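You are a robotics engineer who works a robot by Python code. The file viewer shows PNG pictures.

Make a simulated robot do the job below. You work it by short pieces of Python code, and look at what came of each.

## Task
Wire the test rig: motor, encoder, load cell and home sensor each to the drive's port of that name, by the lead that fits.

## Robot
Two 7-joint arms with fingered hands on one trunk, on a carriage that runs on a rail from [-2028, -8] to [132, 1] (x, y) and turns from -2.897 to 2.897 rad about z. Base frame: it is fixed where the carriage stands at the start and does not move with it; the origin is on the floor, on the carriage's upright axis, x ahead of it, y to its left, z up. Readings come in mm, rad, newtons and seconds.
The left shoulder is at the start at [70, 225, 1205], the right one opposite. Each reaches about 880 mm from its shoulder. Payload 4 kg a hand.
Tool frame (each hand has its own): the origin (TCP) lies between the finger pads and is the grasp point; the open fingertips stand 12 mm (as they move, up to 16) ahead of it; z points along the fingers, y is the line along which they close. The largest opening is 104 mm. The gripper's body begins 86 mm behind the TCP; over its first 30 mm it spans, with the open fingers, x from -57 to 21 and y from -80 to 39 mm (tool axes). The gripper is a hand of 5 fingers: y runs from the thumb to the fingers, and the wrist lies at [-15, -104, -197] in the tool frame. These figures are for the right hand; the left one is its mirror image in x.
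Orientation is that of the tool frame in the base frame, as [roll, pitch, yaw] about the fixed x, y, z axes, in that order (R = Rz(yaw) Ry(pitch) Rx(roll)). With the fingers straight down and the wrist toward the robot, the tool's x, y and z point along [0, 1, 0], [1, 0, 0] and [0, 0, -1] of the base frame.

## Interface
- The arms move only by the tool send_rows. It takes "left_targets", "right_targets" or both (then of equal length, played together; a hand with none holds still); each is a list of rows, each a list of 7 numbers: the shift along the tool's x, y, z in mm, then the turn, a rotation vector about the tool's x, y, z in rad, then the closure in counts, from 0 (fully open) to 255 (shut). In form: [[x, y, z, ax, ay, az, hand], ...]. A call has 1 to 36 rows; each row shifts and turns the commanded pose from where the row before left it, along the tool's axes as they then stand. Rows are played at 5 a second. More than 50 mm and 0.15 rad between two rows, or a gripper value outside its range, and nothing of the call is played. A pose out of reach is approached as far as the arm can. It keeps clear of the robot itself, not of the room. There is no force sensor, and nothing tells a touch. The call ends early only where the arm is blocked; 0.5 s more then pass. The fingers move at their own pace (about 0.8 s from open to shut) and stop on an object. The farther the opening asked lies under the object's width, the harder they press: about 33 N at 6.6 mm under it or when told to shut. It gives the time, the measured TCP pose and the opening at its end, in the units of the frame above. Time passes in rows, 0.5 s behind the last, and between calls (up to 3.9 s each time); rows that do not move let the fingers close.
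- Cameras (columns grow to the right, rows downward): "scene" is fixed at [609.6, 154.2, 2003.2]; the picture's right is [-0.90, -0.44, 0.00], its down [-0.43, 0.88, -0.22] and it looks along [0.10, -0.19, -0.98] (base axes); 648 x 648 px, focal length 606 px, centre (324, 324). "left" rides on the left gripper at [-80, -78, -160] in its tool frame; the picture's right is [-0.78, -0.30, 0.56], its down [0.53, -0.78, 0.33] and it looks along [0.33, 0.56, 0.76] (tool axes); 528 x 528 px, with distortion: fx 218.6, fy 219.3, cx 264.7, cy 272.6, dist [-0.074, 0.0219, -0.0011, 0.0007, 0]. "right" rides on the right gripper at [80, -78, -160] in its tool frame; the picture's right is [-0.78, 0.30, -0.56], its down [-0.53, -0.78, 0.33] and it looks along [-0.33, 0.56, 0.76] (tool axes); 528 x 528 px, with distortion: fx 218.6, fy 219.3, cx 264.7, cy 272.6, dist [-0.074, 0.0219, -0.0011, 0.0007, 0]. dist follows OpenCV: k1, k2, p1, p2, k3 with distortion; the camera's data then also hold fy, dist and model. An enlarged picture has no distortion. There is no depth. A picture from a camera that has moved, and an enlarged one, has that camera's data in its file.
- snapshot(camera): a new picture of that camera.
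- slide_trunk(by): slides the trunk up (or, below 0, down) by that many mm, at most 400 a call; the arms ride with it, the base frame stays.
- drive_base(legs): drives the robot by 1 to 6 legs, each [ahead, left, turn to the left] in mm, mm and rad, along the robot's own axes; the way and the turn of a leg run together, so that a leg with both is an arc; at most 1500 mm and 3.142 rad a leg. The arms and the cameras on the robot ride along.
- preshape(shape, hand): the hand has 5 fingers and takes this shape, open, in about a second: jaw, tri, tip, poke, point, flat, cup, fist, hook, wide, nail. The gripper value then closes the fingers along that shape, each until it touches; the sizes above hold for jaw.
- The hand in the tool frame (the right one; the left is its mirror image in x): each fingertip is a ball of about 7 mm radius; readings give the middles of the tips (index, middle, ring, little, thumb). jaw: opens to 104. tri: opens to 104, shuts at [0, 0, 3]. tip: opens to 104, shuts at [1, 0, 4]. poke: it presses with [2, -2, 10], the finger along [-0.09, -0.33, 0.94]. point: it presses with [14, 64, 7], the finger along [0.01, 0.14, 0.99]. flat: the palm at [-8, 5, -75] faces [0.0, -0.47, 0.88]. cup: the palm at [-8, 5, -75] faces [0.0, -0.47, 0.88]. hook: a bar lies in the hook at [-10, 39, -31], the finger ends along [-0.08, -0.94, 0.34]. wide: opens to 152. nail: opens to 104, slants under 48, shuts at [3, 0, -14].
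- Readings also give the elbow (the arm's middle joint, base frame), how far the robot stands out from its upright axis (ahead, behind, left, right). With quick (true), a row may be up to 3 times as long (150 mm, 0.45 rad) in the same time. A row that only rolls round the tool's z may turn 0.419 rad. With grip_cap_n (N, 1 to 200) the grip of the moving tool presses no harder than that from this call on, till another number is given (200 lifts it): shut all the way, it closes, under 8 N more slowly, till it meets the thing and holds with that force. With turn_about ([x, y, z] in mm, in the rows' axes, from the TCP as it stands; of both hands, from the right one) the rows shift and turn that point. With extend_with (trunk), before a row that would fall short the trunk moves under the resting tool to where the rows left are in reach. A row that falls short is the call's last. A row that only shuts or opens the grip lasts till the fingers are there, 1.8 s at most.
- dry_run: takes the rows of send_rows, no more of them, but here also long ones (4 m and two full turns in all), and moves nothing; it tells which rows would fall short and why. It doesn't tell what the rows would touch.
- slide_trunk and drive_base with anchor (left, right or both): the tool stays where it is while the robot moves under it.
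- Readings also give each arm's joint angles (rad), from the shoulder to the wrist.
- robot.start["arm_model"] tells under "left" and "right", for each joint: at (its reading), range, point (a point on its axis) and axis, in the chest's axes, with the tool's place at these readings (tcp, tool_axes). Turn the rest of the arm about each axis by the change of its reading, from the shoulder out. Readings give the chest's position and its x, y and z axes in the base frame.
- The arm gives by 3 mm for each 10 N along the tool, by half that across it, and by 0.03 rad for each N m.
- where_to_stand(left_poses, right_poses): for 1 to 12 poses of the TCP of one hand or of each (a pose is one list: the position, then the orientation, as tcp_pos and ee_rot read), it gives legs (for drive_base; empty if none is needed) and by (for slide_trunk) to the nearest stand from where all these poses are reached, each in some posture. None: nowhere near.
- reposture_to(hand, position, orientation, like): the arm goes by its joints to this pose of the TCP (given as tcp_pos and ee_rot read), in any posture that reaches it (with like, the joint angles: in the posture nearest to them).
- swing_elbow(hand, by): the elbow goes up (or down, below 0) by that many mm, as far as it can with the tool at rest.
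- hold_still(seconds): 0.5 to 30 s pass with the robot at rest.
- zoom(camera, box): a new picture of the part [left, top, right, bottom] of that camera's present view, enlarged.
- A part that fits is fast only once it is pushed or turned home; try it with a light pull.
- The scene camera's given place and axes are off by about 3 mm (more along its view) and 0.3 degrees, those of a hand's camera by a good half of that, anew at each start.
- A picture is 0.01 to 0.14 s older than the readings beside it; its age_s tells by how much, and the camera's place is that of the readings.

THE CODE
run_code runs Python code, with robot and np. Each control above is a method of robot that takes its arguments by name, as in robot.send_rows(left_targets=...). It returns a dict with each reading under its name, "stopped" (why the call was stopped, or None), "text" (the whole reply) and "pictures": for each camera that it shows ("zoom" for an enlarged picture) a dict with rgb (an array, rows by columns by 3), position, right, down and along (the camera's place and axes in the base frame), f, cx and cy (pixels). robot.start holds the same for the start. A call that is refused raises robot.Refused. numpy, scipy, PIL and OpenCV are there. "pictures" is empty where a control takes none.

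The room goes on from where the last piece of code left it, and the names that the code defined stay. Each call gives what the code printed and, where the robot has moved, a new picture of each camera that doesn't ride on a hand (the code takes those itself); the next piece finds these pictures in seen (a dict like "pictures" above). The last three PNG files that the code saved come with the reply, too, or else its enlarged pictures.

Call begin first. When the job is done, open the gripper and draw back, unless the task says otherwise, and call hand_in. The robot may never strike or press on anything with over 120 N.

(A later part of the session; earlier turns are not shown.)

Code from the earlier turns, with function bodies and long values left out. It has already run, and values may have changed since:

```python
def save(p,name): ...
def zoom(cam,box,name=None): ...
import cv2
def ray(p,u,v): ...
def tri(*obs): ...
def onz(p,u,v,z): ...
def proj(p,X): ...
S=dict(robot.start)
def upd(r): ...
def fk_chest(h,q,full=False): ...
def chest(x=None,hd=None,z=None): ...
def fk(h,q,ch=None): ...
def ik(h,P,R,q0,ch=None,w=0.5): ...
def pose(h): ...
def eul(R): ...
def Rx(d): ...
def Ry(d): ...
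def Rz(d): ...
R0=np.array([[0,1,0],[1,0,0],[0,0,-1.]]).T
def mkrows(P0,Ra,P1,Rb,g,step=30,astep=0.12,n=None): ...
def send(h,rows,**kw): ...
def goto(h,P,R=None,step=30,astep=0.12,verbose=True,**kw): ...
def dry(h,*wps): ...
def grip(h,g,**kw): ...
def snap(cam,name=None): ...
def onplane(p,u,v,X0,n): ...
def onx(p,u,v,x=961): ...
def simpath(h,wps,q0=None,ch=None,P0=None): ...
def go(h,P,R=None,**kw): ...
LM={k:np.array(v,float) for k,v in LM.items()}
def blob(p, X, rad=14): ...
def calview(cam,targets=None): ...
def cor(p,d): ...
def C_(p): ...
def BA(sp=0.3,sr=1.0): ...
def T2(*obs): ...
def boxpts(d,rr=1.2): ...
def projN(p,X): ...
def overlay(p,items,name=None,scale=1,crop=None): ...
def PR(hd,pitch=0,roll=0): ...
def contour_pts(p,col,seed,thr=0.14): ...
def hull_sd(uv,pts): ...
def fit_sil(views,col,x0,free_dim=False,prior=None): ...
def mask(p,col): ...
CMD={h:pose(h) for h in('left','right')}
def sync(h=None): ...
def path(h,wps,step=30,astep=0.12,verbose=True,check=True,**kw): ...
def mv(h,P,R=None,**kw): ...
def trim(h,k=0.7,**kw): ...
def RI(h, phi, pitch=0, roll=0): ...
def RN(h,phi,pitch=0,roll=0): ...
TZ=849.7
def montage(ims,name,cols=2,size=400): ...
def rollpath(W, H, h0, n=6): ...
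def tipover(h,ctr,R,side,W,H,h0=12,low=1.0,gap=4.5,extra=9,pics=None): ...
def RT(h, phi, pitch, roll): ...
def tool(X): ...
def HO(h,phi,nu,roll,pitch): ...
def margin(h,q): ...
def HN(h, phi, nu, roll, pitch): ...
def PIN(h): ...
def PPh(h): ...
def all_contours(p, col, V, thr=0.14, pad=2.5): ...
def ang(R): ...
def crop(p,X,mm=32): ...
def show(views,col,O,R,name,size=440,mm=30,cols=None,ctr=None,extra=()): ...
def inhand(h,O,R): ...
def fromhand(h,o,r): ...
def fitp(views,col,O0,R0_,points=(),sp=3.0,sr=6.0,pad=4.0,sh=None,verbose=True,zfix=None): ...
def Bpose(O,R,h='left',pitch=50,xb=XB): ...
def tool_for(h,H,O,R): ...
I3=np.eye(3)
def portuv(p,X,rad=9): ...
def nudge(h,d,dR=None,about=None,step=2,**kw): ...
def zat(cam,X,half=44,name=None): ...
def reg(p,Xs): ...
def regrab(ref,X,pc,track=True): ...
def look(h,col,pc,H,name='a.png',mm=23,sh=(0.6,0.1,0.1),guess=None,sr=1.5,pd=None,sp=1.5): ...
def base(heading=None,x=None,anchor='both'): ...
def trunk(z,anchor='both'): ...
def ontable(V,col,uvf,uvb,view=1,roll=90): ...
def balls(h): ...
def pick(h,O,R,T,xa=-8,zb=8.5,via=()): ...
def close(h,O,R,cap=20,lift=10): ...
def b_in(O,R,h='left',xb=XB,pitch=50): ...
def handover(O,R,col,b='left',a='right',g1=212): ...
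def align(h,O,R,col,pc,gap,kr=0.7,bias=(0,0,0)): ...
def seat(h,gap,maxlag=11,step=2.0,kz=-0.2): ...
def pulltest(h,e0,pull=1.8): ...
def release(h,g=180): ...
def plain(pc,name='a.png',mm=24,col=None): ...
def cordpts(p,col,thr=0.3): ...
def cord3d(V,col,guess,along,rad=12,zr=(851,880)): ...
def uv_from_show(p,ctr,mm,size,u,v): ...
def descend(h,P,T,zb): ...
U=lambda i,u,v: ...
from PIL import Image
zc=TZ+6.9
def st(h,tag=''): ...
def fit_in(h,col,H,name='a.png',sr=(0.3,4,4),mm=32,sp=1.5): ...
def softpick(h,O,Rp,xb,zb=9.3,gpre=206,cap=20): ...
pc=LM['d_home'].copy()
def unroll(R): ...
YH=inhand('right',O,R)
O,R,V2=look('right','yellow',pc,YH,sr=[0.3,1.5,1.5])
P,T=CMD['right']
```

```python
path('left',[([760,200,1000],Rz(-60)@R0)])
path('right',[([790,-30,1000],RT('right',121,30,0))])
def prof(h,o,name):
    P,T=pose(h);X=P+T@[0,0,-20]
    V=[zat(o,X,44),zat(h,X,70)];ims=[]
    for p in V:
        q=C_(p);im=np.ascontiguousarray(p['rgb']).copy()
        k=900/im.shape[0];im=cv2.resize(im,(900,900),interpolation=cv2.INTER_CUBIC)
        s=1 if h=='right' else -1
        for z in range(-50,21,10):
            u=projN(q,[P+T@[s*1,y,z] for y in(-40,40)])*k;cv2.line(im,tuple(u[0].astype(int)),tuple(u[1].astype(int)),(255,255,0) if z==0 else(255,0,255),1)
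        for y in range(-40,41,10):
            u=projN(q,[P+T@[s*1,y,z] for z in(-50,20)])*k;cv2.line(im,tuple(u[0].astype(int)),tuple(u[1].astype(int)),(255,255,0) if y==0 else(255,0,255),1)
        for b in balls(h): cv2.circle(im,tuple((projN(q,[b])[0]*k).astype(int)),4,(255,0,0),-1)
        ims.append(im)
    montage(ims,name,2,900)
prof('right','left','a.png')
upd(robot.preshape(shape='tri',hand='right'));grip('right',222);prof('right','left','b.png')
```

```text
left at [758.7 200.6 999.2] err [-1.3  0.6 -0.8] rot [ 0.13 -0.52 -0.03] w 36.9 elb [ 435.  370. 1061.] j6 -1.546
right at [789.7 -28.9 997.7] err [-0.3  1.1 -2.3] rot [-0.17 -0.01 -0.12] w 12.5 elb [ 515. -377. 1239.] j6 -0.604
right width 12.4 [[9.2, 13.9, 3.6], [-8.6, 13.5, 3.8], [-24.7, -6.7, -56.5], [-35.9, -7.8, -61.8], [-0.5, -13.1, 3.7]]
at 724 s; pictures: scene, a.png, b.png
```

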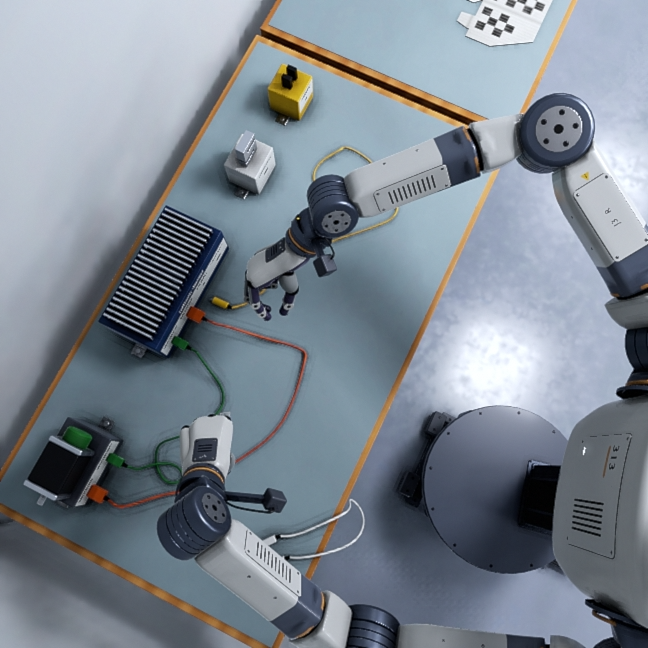

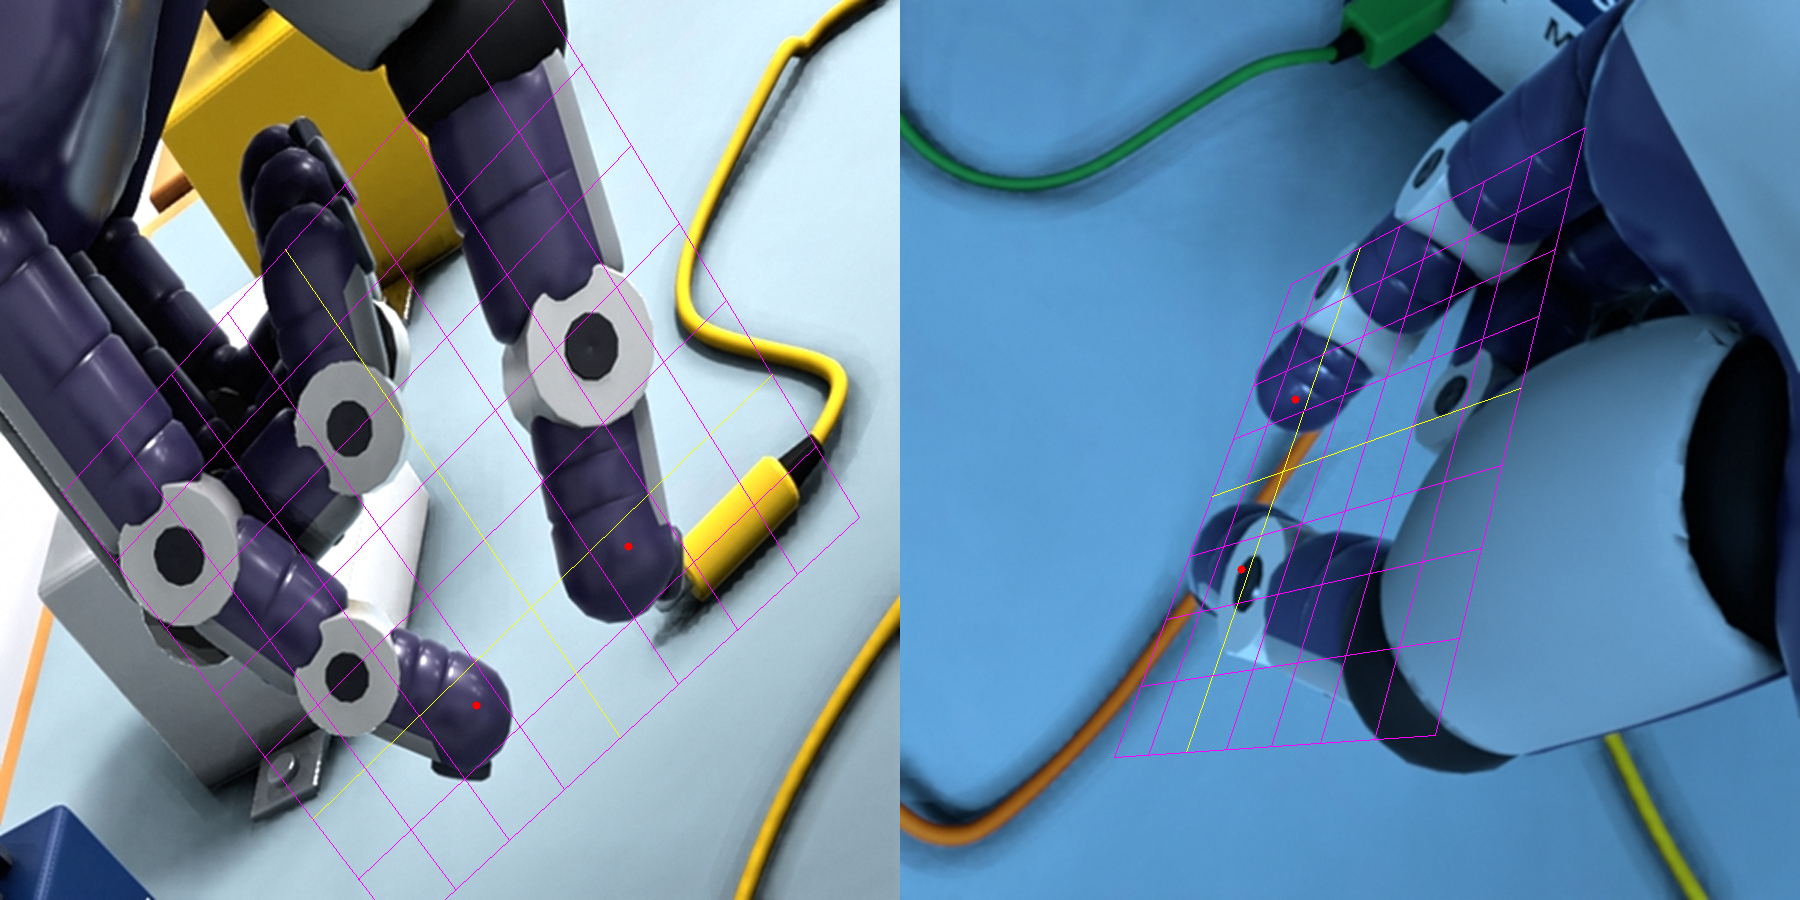

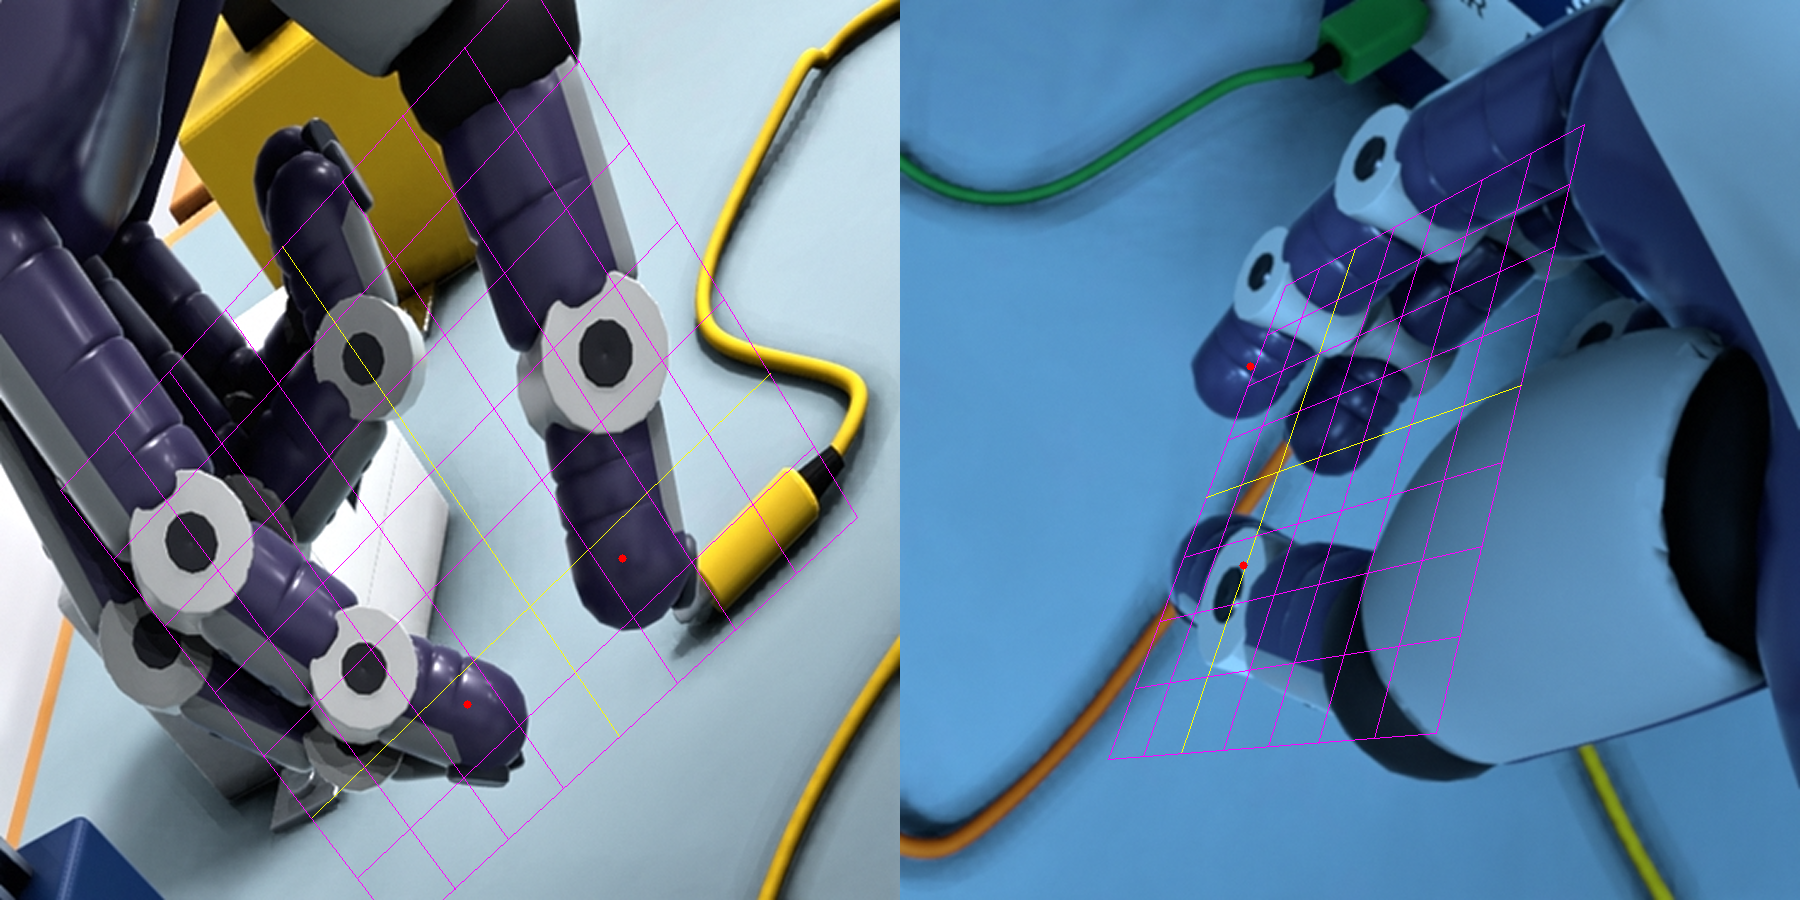

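```python
X=np.array([915,-25,857.])
p=zat('scene',X,60)
q=C_(p);im=cv2.resize(np.ascontiguousarray(p['rgb']),(1000,1000),interpolation=cv2.INTER_CUBIC);k=1000/p['rgb'].shape[0]
def grid(im,q,k,xs,ys,z):
    for x in xs:
        u=projN(q,[[x,ys[0],z],[x,ys[-1],z]])*k;cv2.line(im,tuple(u[0].astype(int)),tuple(u[1].astype(int)),(255,0,255),1)
    for y in ys:
        u=projN(q,[[xs[0],y,z],[xs[-1],y,z]])*k;cv2.line(im,tuple(u[0].astype(int)),tuple(u[1].astype(int)),(255,0,255),1)
    for x in xs:
        for y in ys:
            u=(projN(q,[[x,y,z]])[0]*k).astype(int);cv2.putText(im,'%d,%d'%(x,y),tuple(u+[3,-3]),0,0.4,(255,255,255),1)
grid(im,q,k,range(800,951,50),range(-150,51,50),853)
Image.fromarray(im).save('a.png')
def chest_at(x,hd,z):
    c=chest();return c
```

```text
at 724 s; pictures: a.png
```

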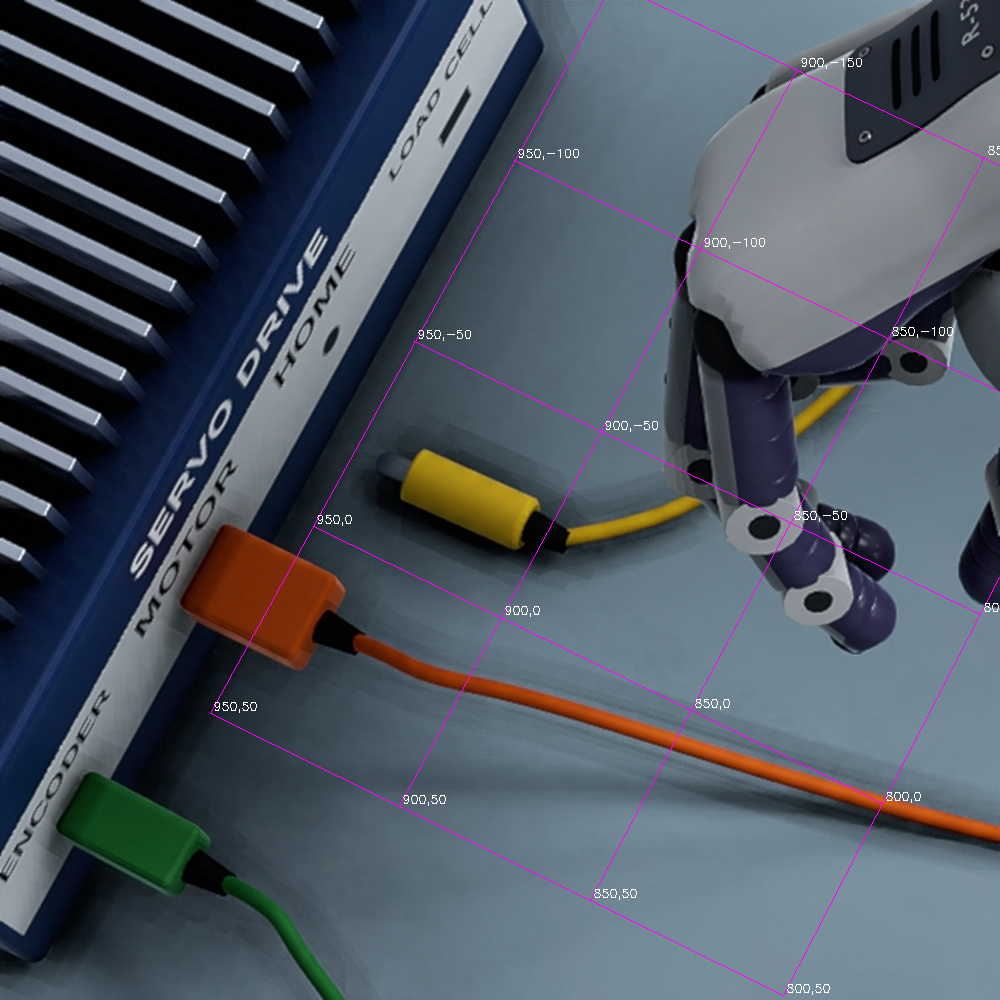

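```python
def tri_pose(O,R,q,roll,xb=-21,h='right'):
    T=R@RT(h,0,q,roll);return O+R@[xb,0,0]-T@[0,0,3.5],T
def best(h,P,T,hds,x=130,zs=(1165,),seeds=None):
    seeds=seeds or [[1.3,0.5,-1.2,1.0,0.6,-1.4,1.9],[1.3,0.5,-1.2,1.0,2.0,-1.0,-1.5],[1.1,0.5,-0.6,1.0,-1.5,1.0,1.0]]
    for hd in hds:
      for z in zs:
        out=[]
        for q0 in seeds[:1]:
            q,e=ik(h,P,T,np.array(q0,float),chest(x,np.radians(hd),z),w=0.3)
            out.append('e%.0f m%s elb%s'%(e,margin(h,q),fk(h,q,chest(x,np.radians(hd),z))[2][3].round()))
        print('  hd',hd,'z',z,*out)
for nm,O_,q,roll in(('pick',[934,-21,857],8,0),('drive',LM['d_home'],8,0),('drive',LM['d_home'],8,35),('drive',LM['d_home'],8,60),('home',LM['home'],8,0),('home',LM['home'],8,-20),('home',LM['home'],25,0)):
    print(nm,q,roll);best('right',*tri_pose(np.array(O_,float),I3,q,roll),hds=(15,30,45,60),zs=(1165,))
```

```text
pick 8 0
  hd 15 z 1165 e16 m[1.57 0.29 1.08 0.09 2.04 0.44 0.85] elb[ 561.  -59. 1109.]
  hd 30 z 1165 e0 m[1.67 0.88 1.24 0.73 2.09 0.15 0.65] elb[ 633. -130. 1087.]
  hd 45 z 1165 e0 m[1.77 1.37 1.27 1.11 1.95 0.1  0.5 ] elb[ 668. -162. 1095.]
  hd 60 z 1165 e0 m[1.92 1.15 1.27 1.16 1.77 0.21 0.4 ] elb[ 680. -162. 1134.]
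drive 8 0
  hd 15 z 1165 e23 m[1.52 0.33 1.1  0.09 2.05 0.44 0.91] elb[ 568.  -69. 1126.]
  hd 30 z 1165 e0 m[1.61 0.86 1.26 0.63 2.13 0.16 0.75] elb[ 636. -123. 1105.]
  hd 45 z 1165 e0 m[1.69 1.38 1.26 1.04 1.97 0.09 0.6 ] elb[ 671. -161. 1109.]
  hd 60 z 1165 e0 m[1.87 1.14 1.31 1.23 1.81 0.17 0.51] elb[ 680. -165. 1140.]
drive 8 35
  hd 15 z 1165 e0 m[1.6  0.62 1.62 0.39 1.98 0.48 0.96] elb[ 590. -170. 1109.]
  hd 30 z 1165 e0 m[1.8  1.16 1.67 0.95 1.84 0.36 0.74] elb[ 623. -233. 1075.]
  hd 45 z 1165 e0 m[1.91 1.3  1.53 1.21 1.55 0.5  0.62] elb[ 640. -260. 1116.]
  hd 60 z 1165 e0 m[1.7  0.84 1.07 1.14 1.31 0.71 0.63] elb[ 639. -247. 1176.]
drive 8 60
  hd 15 z 1165 e0 m[1.74 0.78 1.83 0.54 1.7  0.59 1.05] elb[ 582. -230. 1070.]
  hd 30 z 1165 e0 m[1.99 1.28 1.88 0.98 1.52 0.6  0.87] elb[ 600. -281. 1050.]
  hd 45 z 1165 e0 m[1.94 1.15 1.65 1.19 1.06 0.88 0.85] elb[ 614. -306. 1126.]
  hd 60 z 1165 e0 m[1.52 0.73 0.79 1.21 0.83 1.   0.98] elb[ 613. -280. 1170.]
home 8 0
  hd 15 z 1165 e2 m[1.57 0.97 1.58 0.09 2.43 0.75 1.46] elb[ 583. -287. 1125.]
  hd 30 z 1165 e0 m[1.81 1.38 1.43 0.69 2.08 0.59 1.27] elb[ 574. -360. 1115.]
  hd 45 z 1165 e0 m[1.86 0.95 1.09 0.82 1.71 0.76 1.19] elb[ 583. -347. 1165.]
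  hd 60 z 1165 e0 m[1.55 0.64 0.65 0.74 1.58 0.88 1.29] elb[ 592. -301. 1174.]
home 8 -20
  hd 15 z 1165 e0 m[1.64 0.96 1.2  0.26 2.44 0.66 1.21] elb[ 579. -283. 1098.]
  hd 30 z 1165 e0 m[1.82 1.43 1.27 0.78 2.35 0.5  1.08] elb[ 581. -346. 1104.]
  hd 45 z 1165 e0 m[1.96 1.01 1.09 0.94 2.06 0.62 0.94] elb[ 595. -334. 1153.]
  hd 60 z 1165 e0 m[1.79 0.71 0.62 0.92 1.83 0.84 0.9 ] elb[ 610. -282. 1188.]
home 25 0
  hd 15 z 1165 e0 m[1.81 1.34 1.47 0.85 2.3  0.71 1.  ] elb[ 519. -401. 1087.]
  hd 30 z 1165 e0 m[1.97 1.16 1.38 1.07 2.07 0.79 0.85] elb[ 527. -414. 1131.]
  hd 45 z 1165 e0 m[1.77 0.77 0.89 1.14 1.87 0.99 0.77] elb[ 539. -384. 1183.]
  hd 60 z 1165 e0 m[1.69 0.48 0.63 1.07 1.72 1.16 0.83] elb[ 550. -332. 1203.]
at 724 s; pictures: none, as the robot has not moved
```

```python
Tobs=Rz(-35)@Ry(-25)@R0
print(Tobs[:,2])
path('left',[([730,230,1020],Tobs)])
path('right',[([800,-80,1000],RT('right',70,8,0))])
base(31);trunk(1200)
O=np.array([934,-21,856.6]);R=PR(3)
Pp,Tq=tri_pose(O,R,8,0)
Wp=[(np.array([840,-50,1000.]),RT('right',35,8,0)),(Pp+[-30,0,110],Tq),(Pp+[-10,0,60],Tq)]
s=simpath('right',Wp+[(Pp,Tq)]);print(s,margin('right',s['q']))
```

```text
[ 0.35 -0.24 -0.91]
left at [ 729.8  230.9 1019.5] err [-0.2  0.9 -0.5] rot [ 0.16  0.22 -0.17] w 36.9 elb [344. 425. 972.] j6 -1.169
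right at [800.1 -78.3 998.9] err [ 0.1  1.7 -1.1] rot [ 0.02 -0.17 -0.06] w 13.0 elb [ 522. -341. 1286.] j6 -1.114
base [121.1, -2.7, 0.544] chest [119.1, 2.2, 1162.4] elbows [316.3, 393.6, 1000.3] [550.2, -369.0, 1237.7] tcp [730.7, 232.6, 1018.3] [800.0, -78.0, 999.4]
chest [118.6, 1.4, 1198.2] elbows [304.6, 391.4, 1017.7] [556.6, -367.9, 1266.3]
{'err': np.float64(0.0), 'elb_ymax': -101, 'elb_zmin': 1175, 'wr_ymax': 80, 'elb': array([ 629.59, -101.31, 1174.51]), 'q': array([ 1.53,  0.43, -2.19,  0.7 ,  1.49, -1.51,  2.42])} [1.43 0.83 0.38 0.66 1.38 0.5  0.58]
at 732 s; pictures: scene
```

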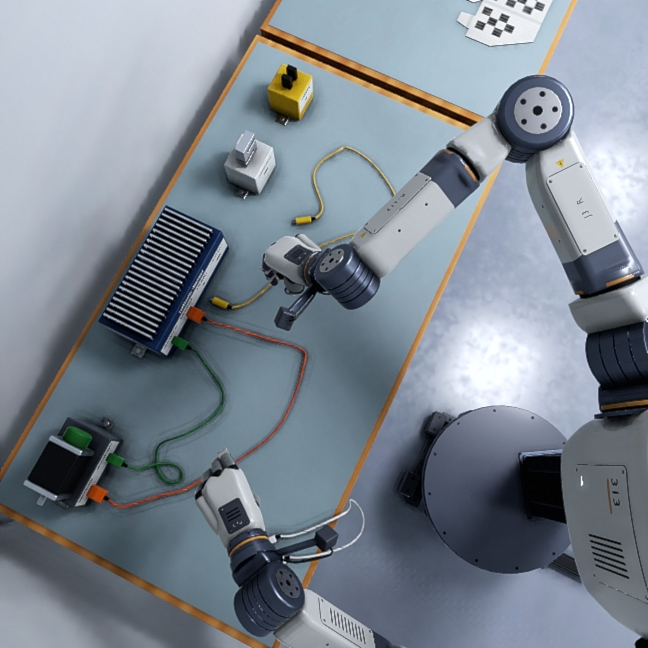

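```python
V=[zat('right',O,44),zat('scene',O,54),zat('left',O,44)]
O,R,V2=fitp(V,'yellow',O,R,sr=[0.3,0.5,5],sh=[0.8,0.8,0.8],sp=3,zfix=zc)
show(V2,'yellow',O,R,'b.png',size=500,mm=35)
Ry0=PR(ang(R)[0]);grip('right',204)
Pp,Tq=tri_pose(O,Ry0,8,0)
path('right',[(np.array([840,-50,1000.]),RT('right',35,8,0)),(Pp+[-30,0,110],Tq),(Pp+[-10,0,60],Tq),(Pp+[0,0,40],Tq,8)]);trim('right')
V=[zat('right',O,70),zat('scene',O,54),zat('left',O,44)]
show(V,'yellow',O,R,'a.png',size=600,mm=55,ctr=O+[-15,0,20])
```

```text
plug [934.77 -20.82 856.55] hd,pitch,roll [1.77 0.23 0.01] d [ 0.77  0.18 -0.05  0.01 -0.23 -1.23] shifts [ 0.6  -0.07  0.43  0.18 -0.24  0.97] sd [0.54 0.47 0.2  0.3  0.41 0.28]
right width 19.4 [[8.4, 17.6, 3.3], [-9.0, 18.2, 4.0], [-24.7, -6.7, -56.5], [-35.9, -7.8, -61.8], [-0.3, -18.4, 2.9]]
right at [913.  -21.7 903.2] err [-0.29 -0.22  3.19] rot [0.14 0.1  0.08] w 19.8 elb [ 637. -113. 1193.] j6 -1.613
right at [914.5 -20.9 899.3] err [ 1.21  0.58 -0.71] rot [ 0.15 -0.02  0.08] w 19.8 elb [ 636. -111. 1189.] j6 -1.607
at 737 s; pictures: scene, b.png, a.png
```

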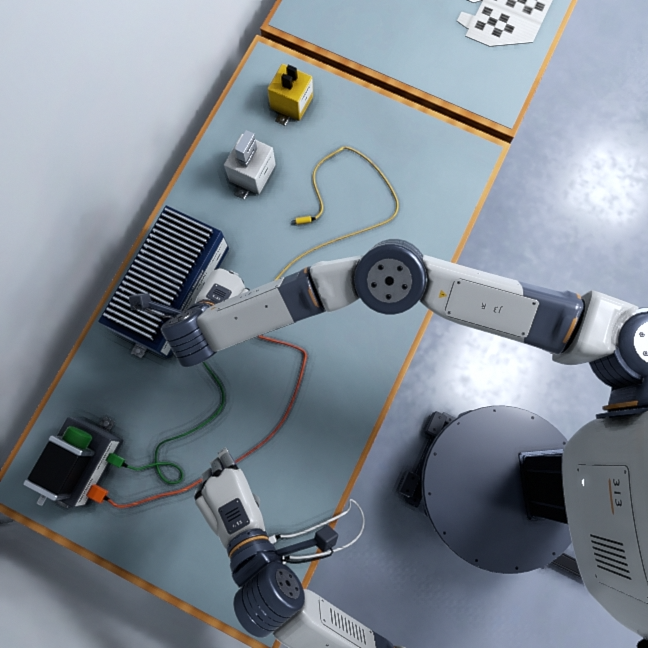

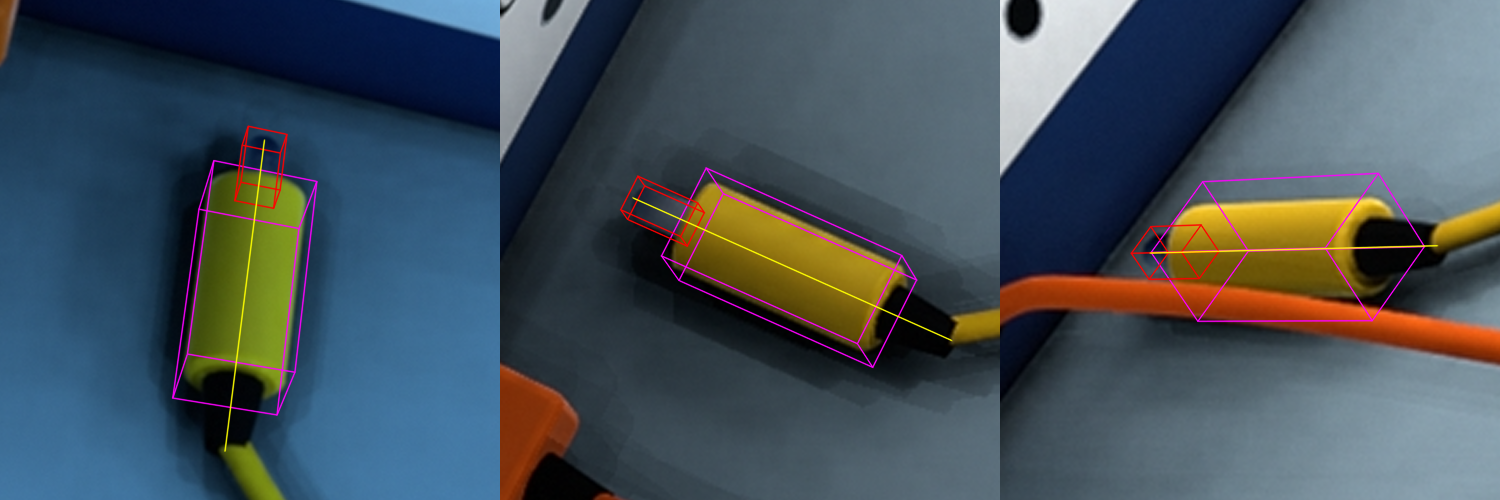

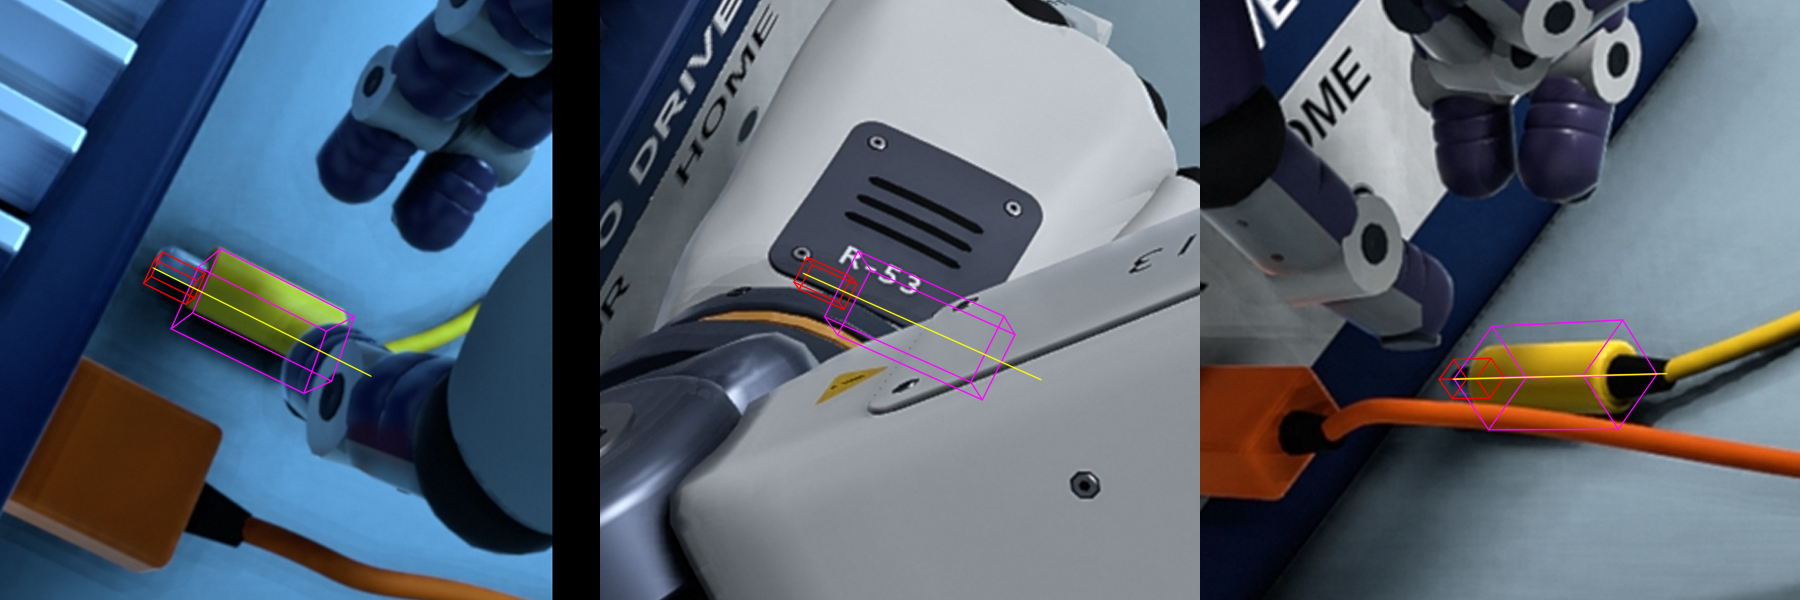

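```python
def b3(h):
    P,T=pose(h);ft=np.array(S[h+'_fingertips']);return P+ft[[0,1,4]]@T.T
def st3(h,tag=''):
    print(tag,'h',(b3(h)[:,2]-TZ).round(1),'err',(pose(h)[0]-CMD[h][0]).round(1),'w',S[h+'_width'],np.array(S[h+'_fingertips'])[[0,1,4]].tolist())
def ctr3(h): P,T=pose(h);return P+T@[0,0,3.5]
def tridown(h,O,Rp,xb=-20.5,zb=8.8):
    e=O+Rp@[xb,0,0]-ctr3(h);e[2]=TZ+14-ctr3(h)[2]
    nudge(h,e,step=4,verbose=False);st3(h);e0=(pose(h)[0]-CMD[h][0])[2]
    for i in range(6):
        e=O+Rp@[xb,0,0]-ctr3(h);e[2]=TZ+zb-ctr3(h)[2]
        if (abs(e[2])<0.4 and np.abs(e[:2]).max()<1.2) or (pose(h)[0]-CMD[h][0])[2]-e0>2.2: break
        e[:2]*=0.6;e[2]=max(0.65*e[2],-2.0)
        nudge(h,e,step=0.8,verbose=False);st3(h)
    print('ctr in plug frame',Rp.T@(ctr3(h)-O))
tridown('right',O,Ry0)
V=[zat('right',O,60),zat('left',O,44)]
show(V,'yellow',O,R,'a.png',size=700,mm=40,ctr=O+[-15,0,5])
```

```text
h [14.  11.5 14. ] err [ 0.7 -0.1 -1.4] w 19.8 [[9.7, 17.2, 4.1], [-9.0, 18.2, 4.0], [-0.3, -18.4, 2.9]]
 h [12.2  9.7 12.1] err [ 0.9  0.3 -1.2] w 19.8 [[9.7, 17.2, 4.1], [-9.0, 18.2, 4.0], [-0.3, -18.4, 2.9]]
 h [11.5  9.  11.4] err [ 0.8 -0.3 -0.1] w 19.8 [[9.7, 17.2, 4.1], [-9.0, 18.2, 4.0], [-0.3, -18.4, 2.9]]
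 h [11.7  9.2 11.6] err [-0.1 -0.4  1.4] w 20.0 [[9.7, 17.2, 4.1], [-9.0, 18.2, 4.0], [-0.3, -18.4, 2.9]]
ctr in plug frame [-21.5   -0.29   4.19]
at 741 s; pictures: scene, a.png
```

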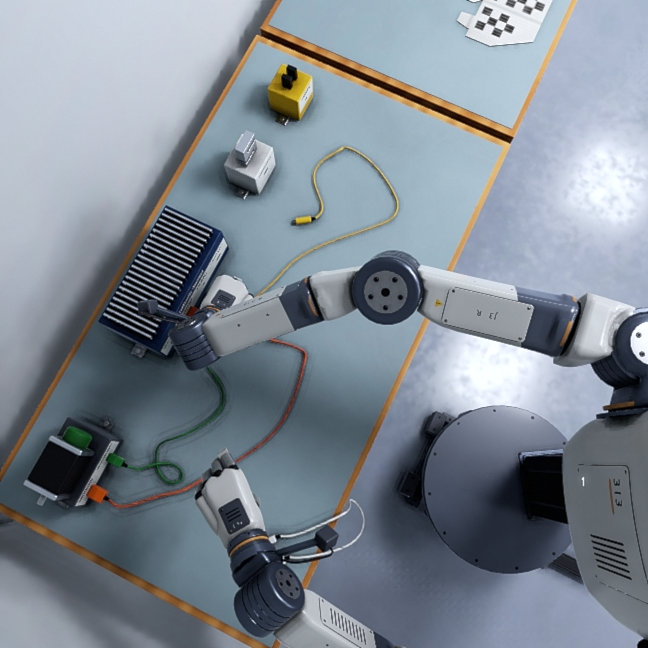

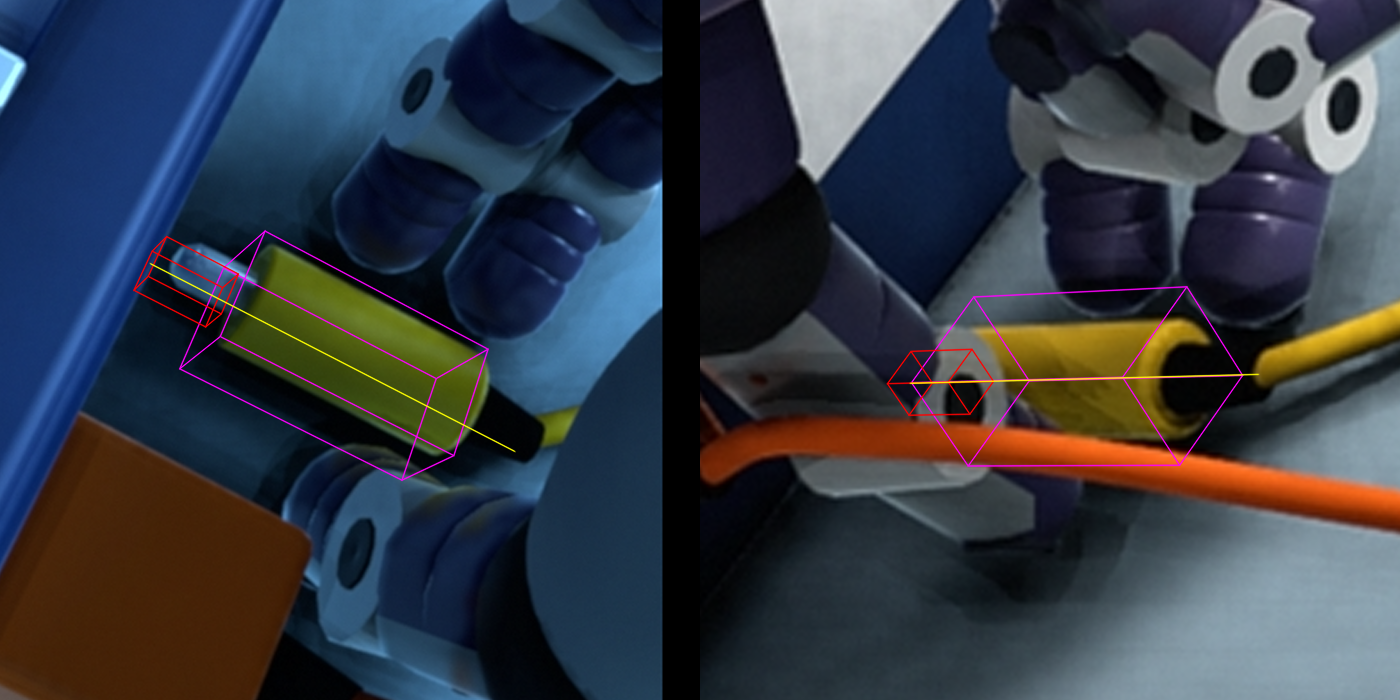

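```python
mid=b3('right')[1]
dR=Ry0@Rx(-3)@Ry0.T
nudge('right',[0.3,0,0.8],dR,mid,step=1,verbose=False);st3('right')
grip('right',255,grip_cap_n=6);st3('right','6N')
grip('right',255,grip_cap_n=20);send('right',[[0,0,0,0,0,0,255]]*2);st3('right','20N')
YH=inhand('right',O,Ry0)
nudge('right',[-4,-2,6],step=1.5,verbose=False);st3('right','up')
O,R=fromhand('right',*YH)
V=[zat('right',O,60),zat('left',O,44)]
show(V,'yellow',O,R,'b.png',size=700,mm=40,ctr=O+[-15,0,5])
grip('right',255,grip_cap_n=200);send('right',[[0,0,0,0,0,0,255]]*10);st3('right','full')
O,R=fromhand('right',*YH)
V=[zat('right',O,60),zat('left',O,44)]
show(V,'yellow',O,R,'a.png',size=700,mm=40,ctr=O+[-15,0,5])
```

```text
h [10.7  8.5  8.6] err [-0.6 -0.6 -0.4] w 20.6 [[9.7, 17.2, 4.1], [-9.2, 16.5, 3.6], [-0.3, -18.4, 2.9]]
right width 8.4 [[9.0, 8.7, 4.3], [-8.4, 10.6, 3.4], [-24.6, -6.4, -58.1], [-35.2, -8.2, -63.3], [0.2, -13.9, 3.3]]
6N h [9.9 8.5 8.5] err [-0.4 -0.6 -0.4] w 8.4 [[9.0, 8.7, 4.3], [-8.4, 10.6, 3.4], [0.2, -13.9, 3.3]]
right width 5.3 [[9.8, 7.4, 4.1], [-8.4, 10.6, 3.4], [-25.2, -7.3, -63.5], [-35.9, -7.0, -68.7], [-0.2, -12.6, 2.5]]
20N h [9.9 8.2 9.9] err [-0.5 -0.6  0.1] w 5.2 [[9.1, 7.5, 4.8], [-9.3, 8.8, 4.0], [-0.2, -12.6, 2.5]]
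up h [13.9 12.2 13.9] err [ 1.8 -0.1 -1.9] w 5.1 [[9.1, 7.5, 4.8], [-9.3, 8.8, 4.0], [-0.2, -12.6, 2.5]]
right width 3.2 [[8.2, 1.9, 1.9], [-9.5, 2.5, -0.3], [-25.1, -3.9, -65.7], [-37.1, -4.9, -69.2], [0.3, 0.3, -1.9]]
full h [17.6 15.5 19.5] err [0.5 0.1 0.2] w 0.3 [[8.4, 1.5, 2.8], [-10.1, 2.4, 2.4], [-0.3, 1.9, -0.3]]
at 752 s; pictures: scene, b.png, a.png
```

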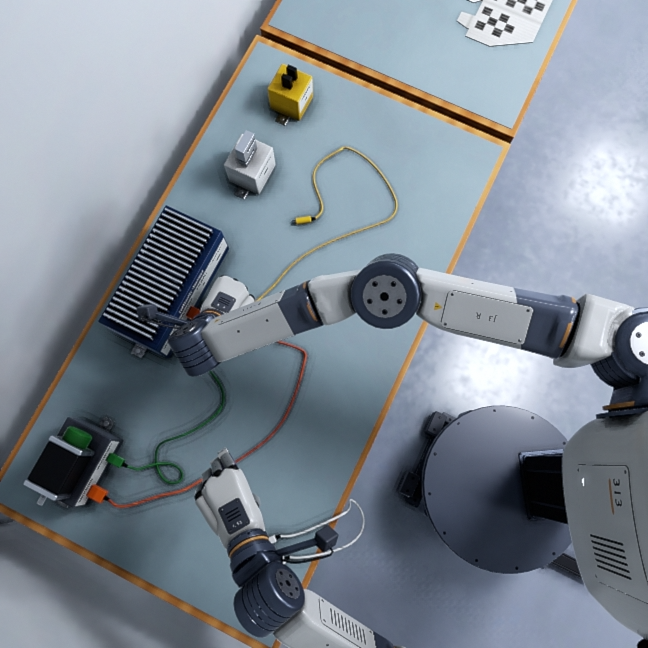

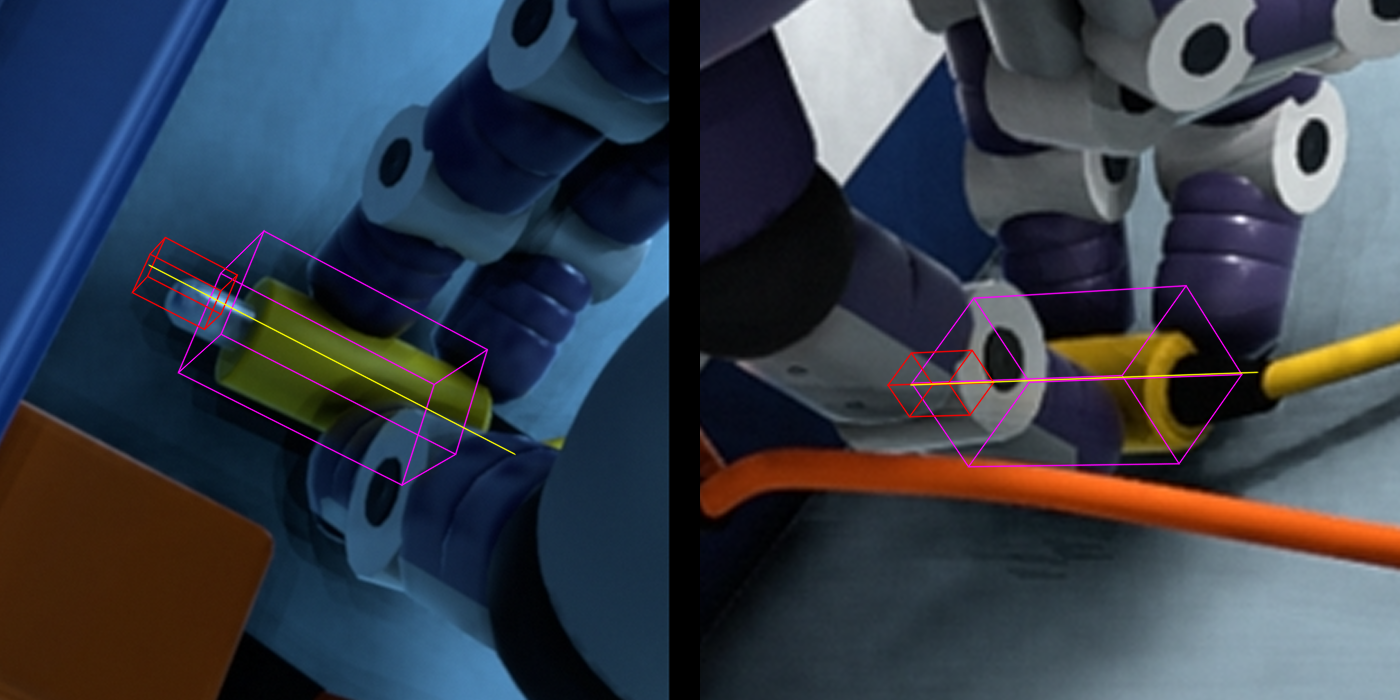

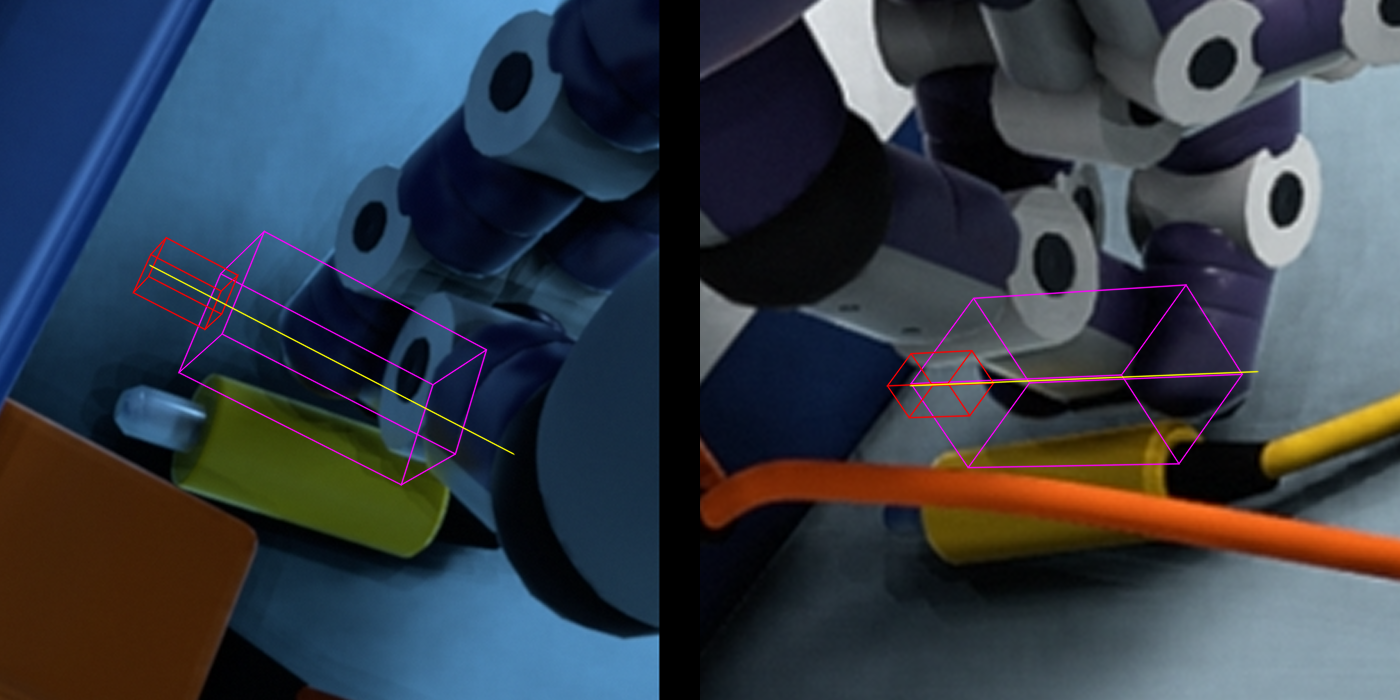

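```python
nudge('right',[0,0,12],step=4,verbose=False);grip('right',204);st3('right')
O=np.array([932,-12,zc]);R=PR(10)
V=[zat('right',O,60),zat('left',O,44)]
O,R,V2=fitp(V,'yellow',O,R,sr=[0.3,0.5,6],sh=[0.8,0.5],sp=4,zfix=zc)
show(V2,'yellow',O,R,'a.png',size=700,mm=45,ctr=O+[-15,0,5])
```

```text
right width 18.9 [[9.4, 17.0, 4.2], [-8.5, 16.6, 3.9], [-25.8, -6.7, -56.5], [-36.1, -7.7, -62.7], [0.5, -18.5, 2.8]]
 h [28.9 26.7 27.3] err [ 0.5 -0.4 -0. ] w 18.9 [[9.4, 17.0, 4.2], [-8.5, 16.6, 3.9], [0.5, -18.5, 2.8]]
plug [930.17  -9.01 856.47] hd,pitch,roll [ 9.51  0.19 -0.01] d [-1.83  2.99 -0.13 -0.01 -0.19 -0.49] shifts [-0.59 -0.41  0.32  0.61] sd [0.7  0.5  0.2  0.3  0.46 0.59]
at 757 s; pictures: scene, a.png
```

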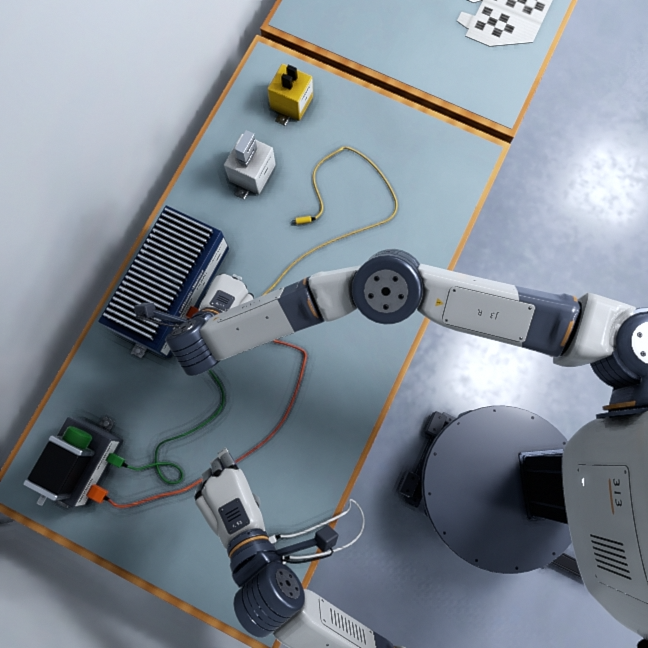

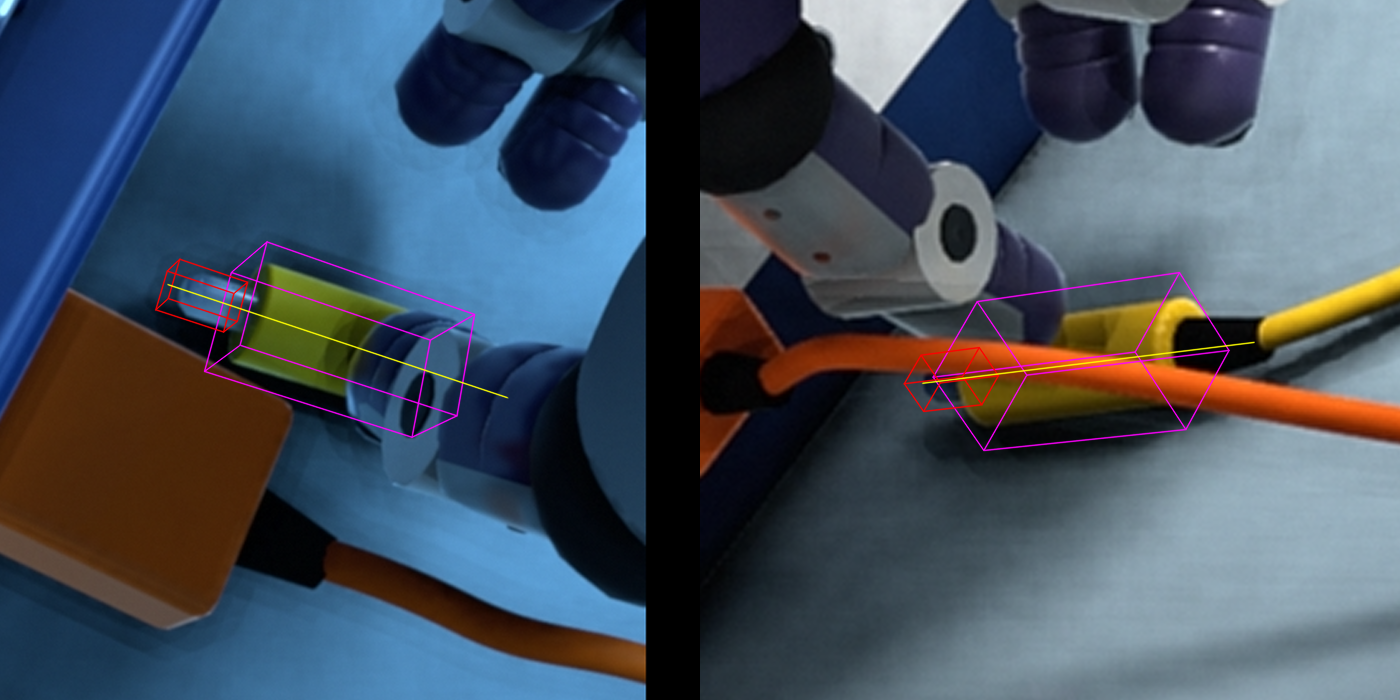

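```python
Ry0=PR(ang(R)[0]);grip('right',206)
Pp,Tq=tri_pose(O+[0,-1.5,0],Ry0,4,-2,xb=-19)
path('right',[(Pp+[0,0,22],Tq,4)]);trim('right')
tridown('right',O+[0,-1.5,0],Ry0,xb=-19,zb=9.8)
grip('right',255,grip_cap_n=6);send('right',[[0,0,0,0,0,0,255]]*2);st3('right','6N')
YH=inhand('right',O+[0,-1.5,0],Ry0)
nudge('right',[-4,-6,6],step=1.5,verbose=False);nudge('right',[-35,-20,2],step=5,verbose=False);st3('right','up')
O,R=fromhand('right',*YH)
V=[zat('right',O,60),zat('left',O,44)]
O,R,V2=fitp(V,'yellow',O,R,sr=[0.3,5,5],sh=[0.8,0.5],sp=3)
show(V2,'yellow',O,R,'a.png',size=700,mm=40,ctr=O+[-15,0,5]);YH=inhand('right',O,R)
```

```text
right width 18.3 [[9.4, 17.0, 4.2], [-8.5, 16.6, 3.9], [-25.8, -6.7, -56.5], [-36.1, -7.7, -62.7], [-0.2, -18.1, 3.0]]
right at [912.3 -13.  880.5] err [ 1.13  0.57 -1.46] rot [ 0.09 -0.06 -0.07] w 18.3 elb [ 629.  -97. 1180.] j6 -1.571
right at [911.2 -13.6 883.7] err [ 0.03 -0.03  1.74] rot [ 0.05 -0.18 -0.19] w 18.3 elb [ 631.  -99. 1184.] j6 -1.573
 h [13.7 12.6 14.2] err [-0.4 -0.7  0.8] w 21.6 [[9.4, 17.0, 4.2], [-8.5, 16.6, 3.9], [-1.1, -17.1, 1.8]]
 h [11.4 10.3 10.7] err [0.3 0.9 0.5] w 19.1 [[9.4, 17.0, 4.2], [-8.5, 16.6, 3.9], [-0.6, -18.4, 2.9]]
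 h [11.1 10.  10.4] err [ 0.5 -0.4  0.9] w 19.2 [[9.4, 17.0, 4.2], [-8.5, 16.6, 3.9], [-0.6, -18.4, 2.9]]
 h [10.6  9.5  9.9] err [ 0.5 -0.3  0.9] w 19.1 [[9.4, 17.0, 4.2], [-8.5, 16.6, 3.9], [-0.6, -18.4, 2.9]]
ctr in plug frame [-18.88  -0.25   3.24]
right width 5.9 [[9.2, 9.5, 4.4], [-7.7, 10.8, 4.1], [-24.3, -6.9, -61.4], [-36.4, -7.4, -66.9], [0.1, -13.7, 3.4]]
6N h [11.6 10.5 11.1] err [ 0.2 -0.4  2.4] w 4.5 [[9.2, 9.5, 4.4], [-8.8, 9.8, 4.2], [0.1, -13.7, 3.4]]
up h [17.2 16.1 16.7] err [ 0.1 -0.7 -0. ] w 4.4 [[9.2, 9.5, 4.4], [-8.8, 9.8, 4.2], [0.1, -13.7, 3.4]]
plug [890.23 -36.3  860.98] hd,pitch,roll [ 8.22 -3.89 -0.04] d [-0.84  0.51 -1.09  0.01  3.89 -1.29] shifts [ 1.4  -0.25 -0.36  0.39] sd [0.62 0.7  0.96 0.3  1.71 1.07]
at 768 s; pictures: scene, a.png
```

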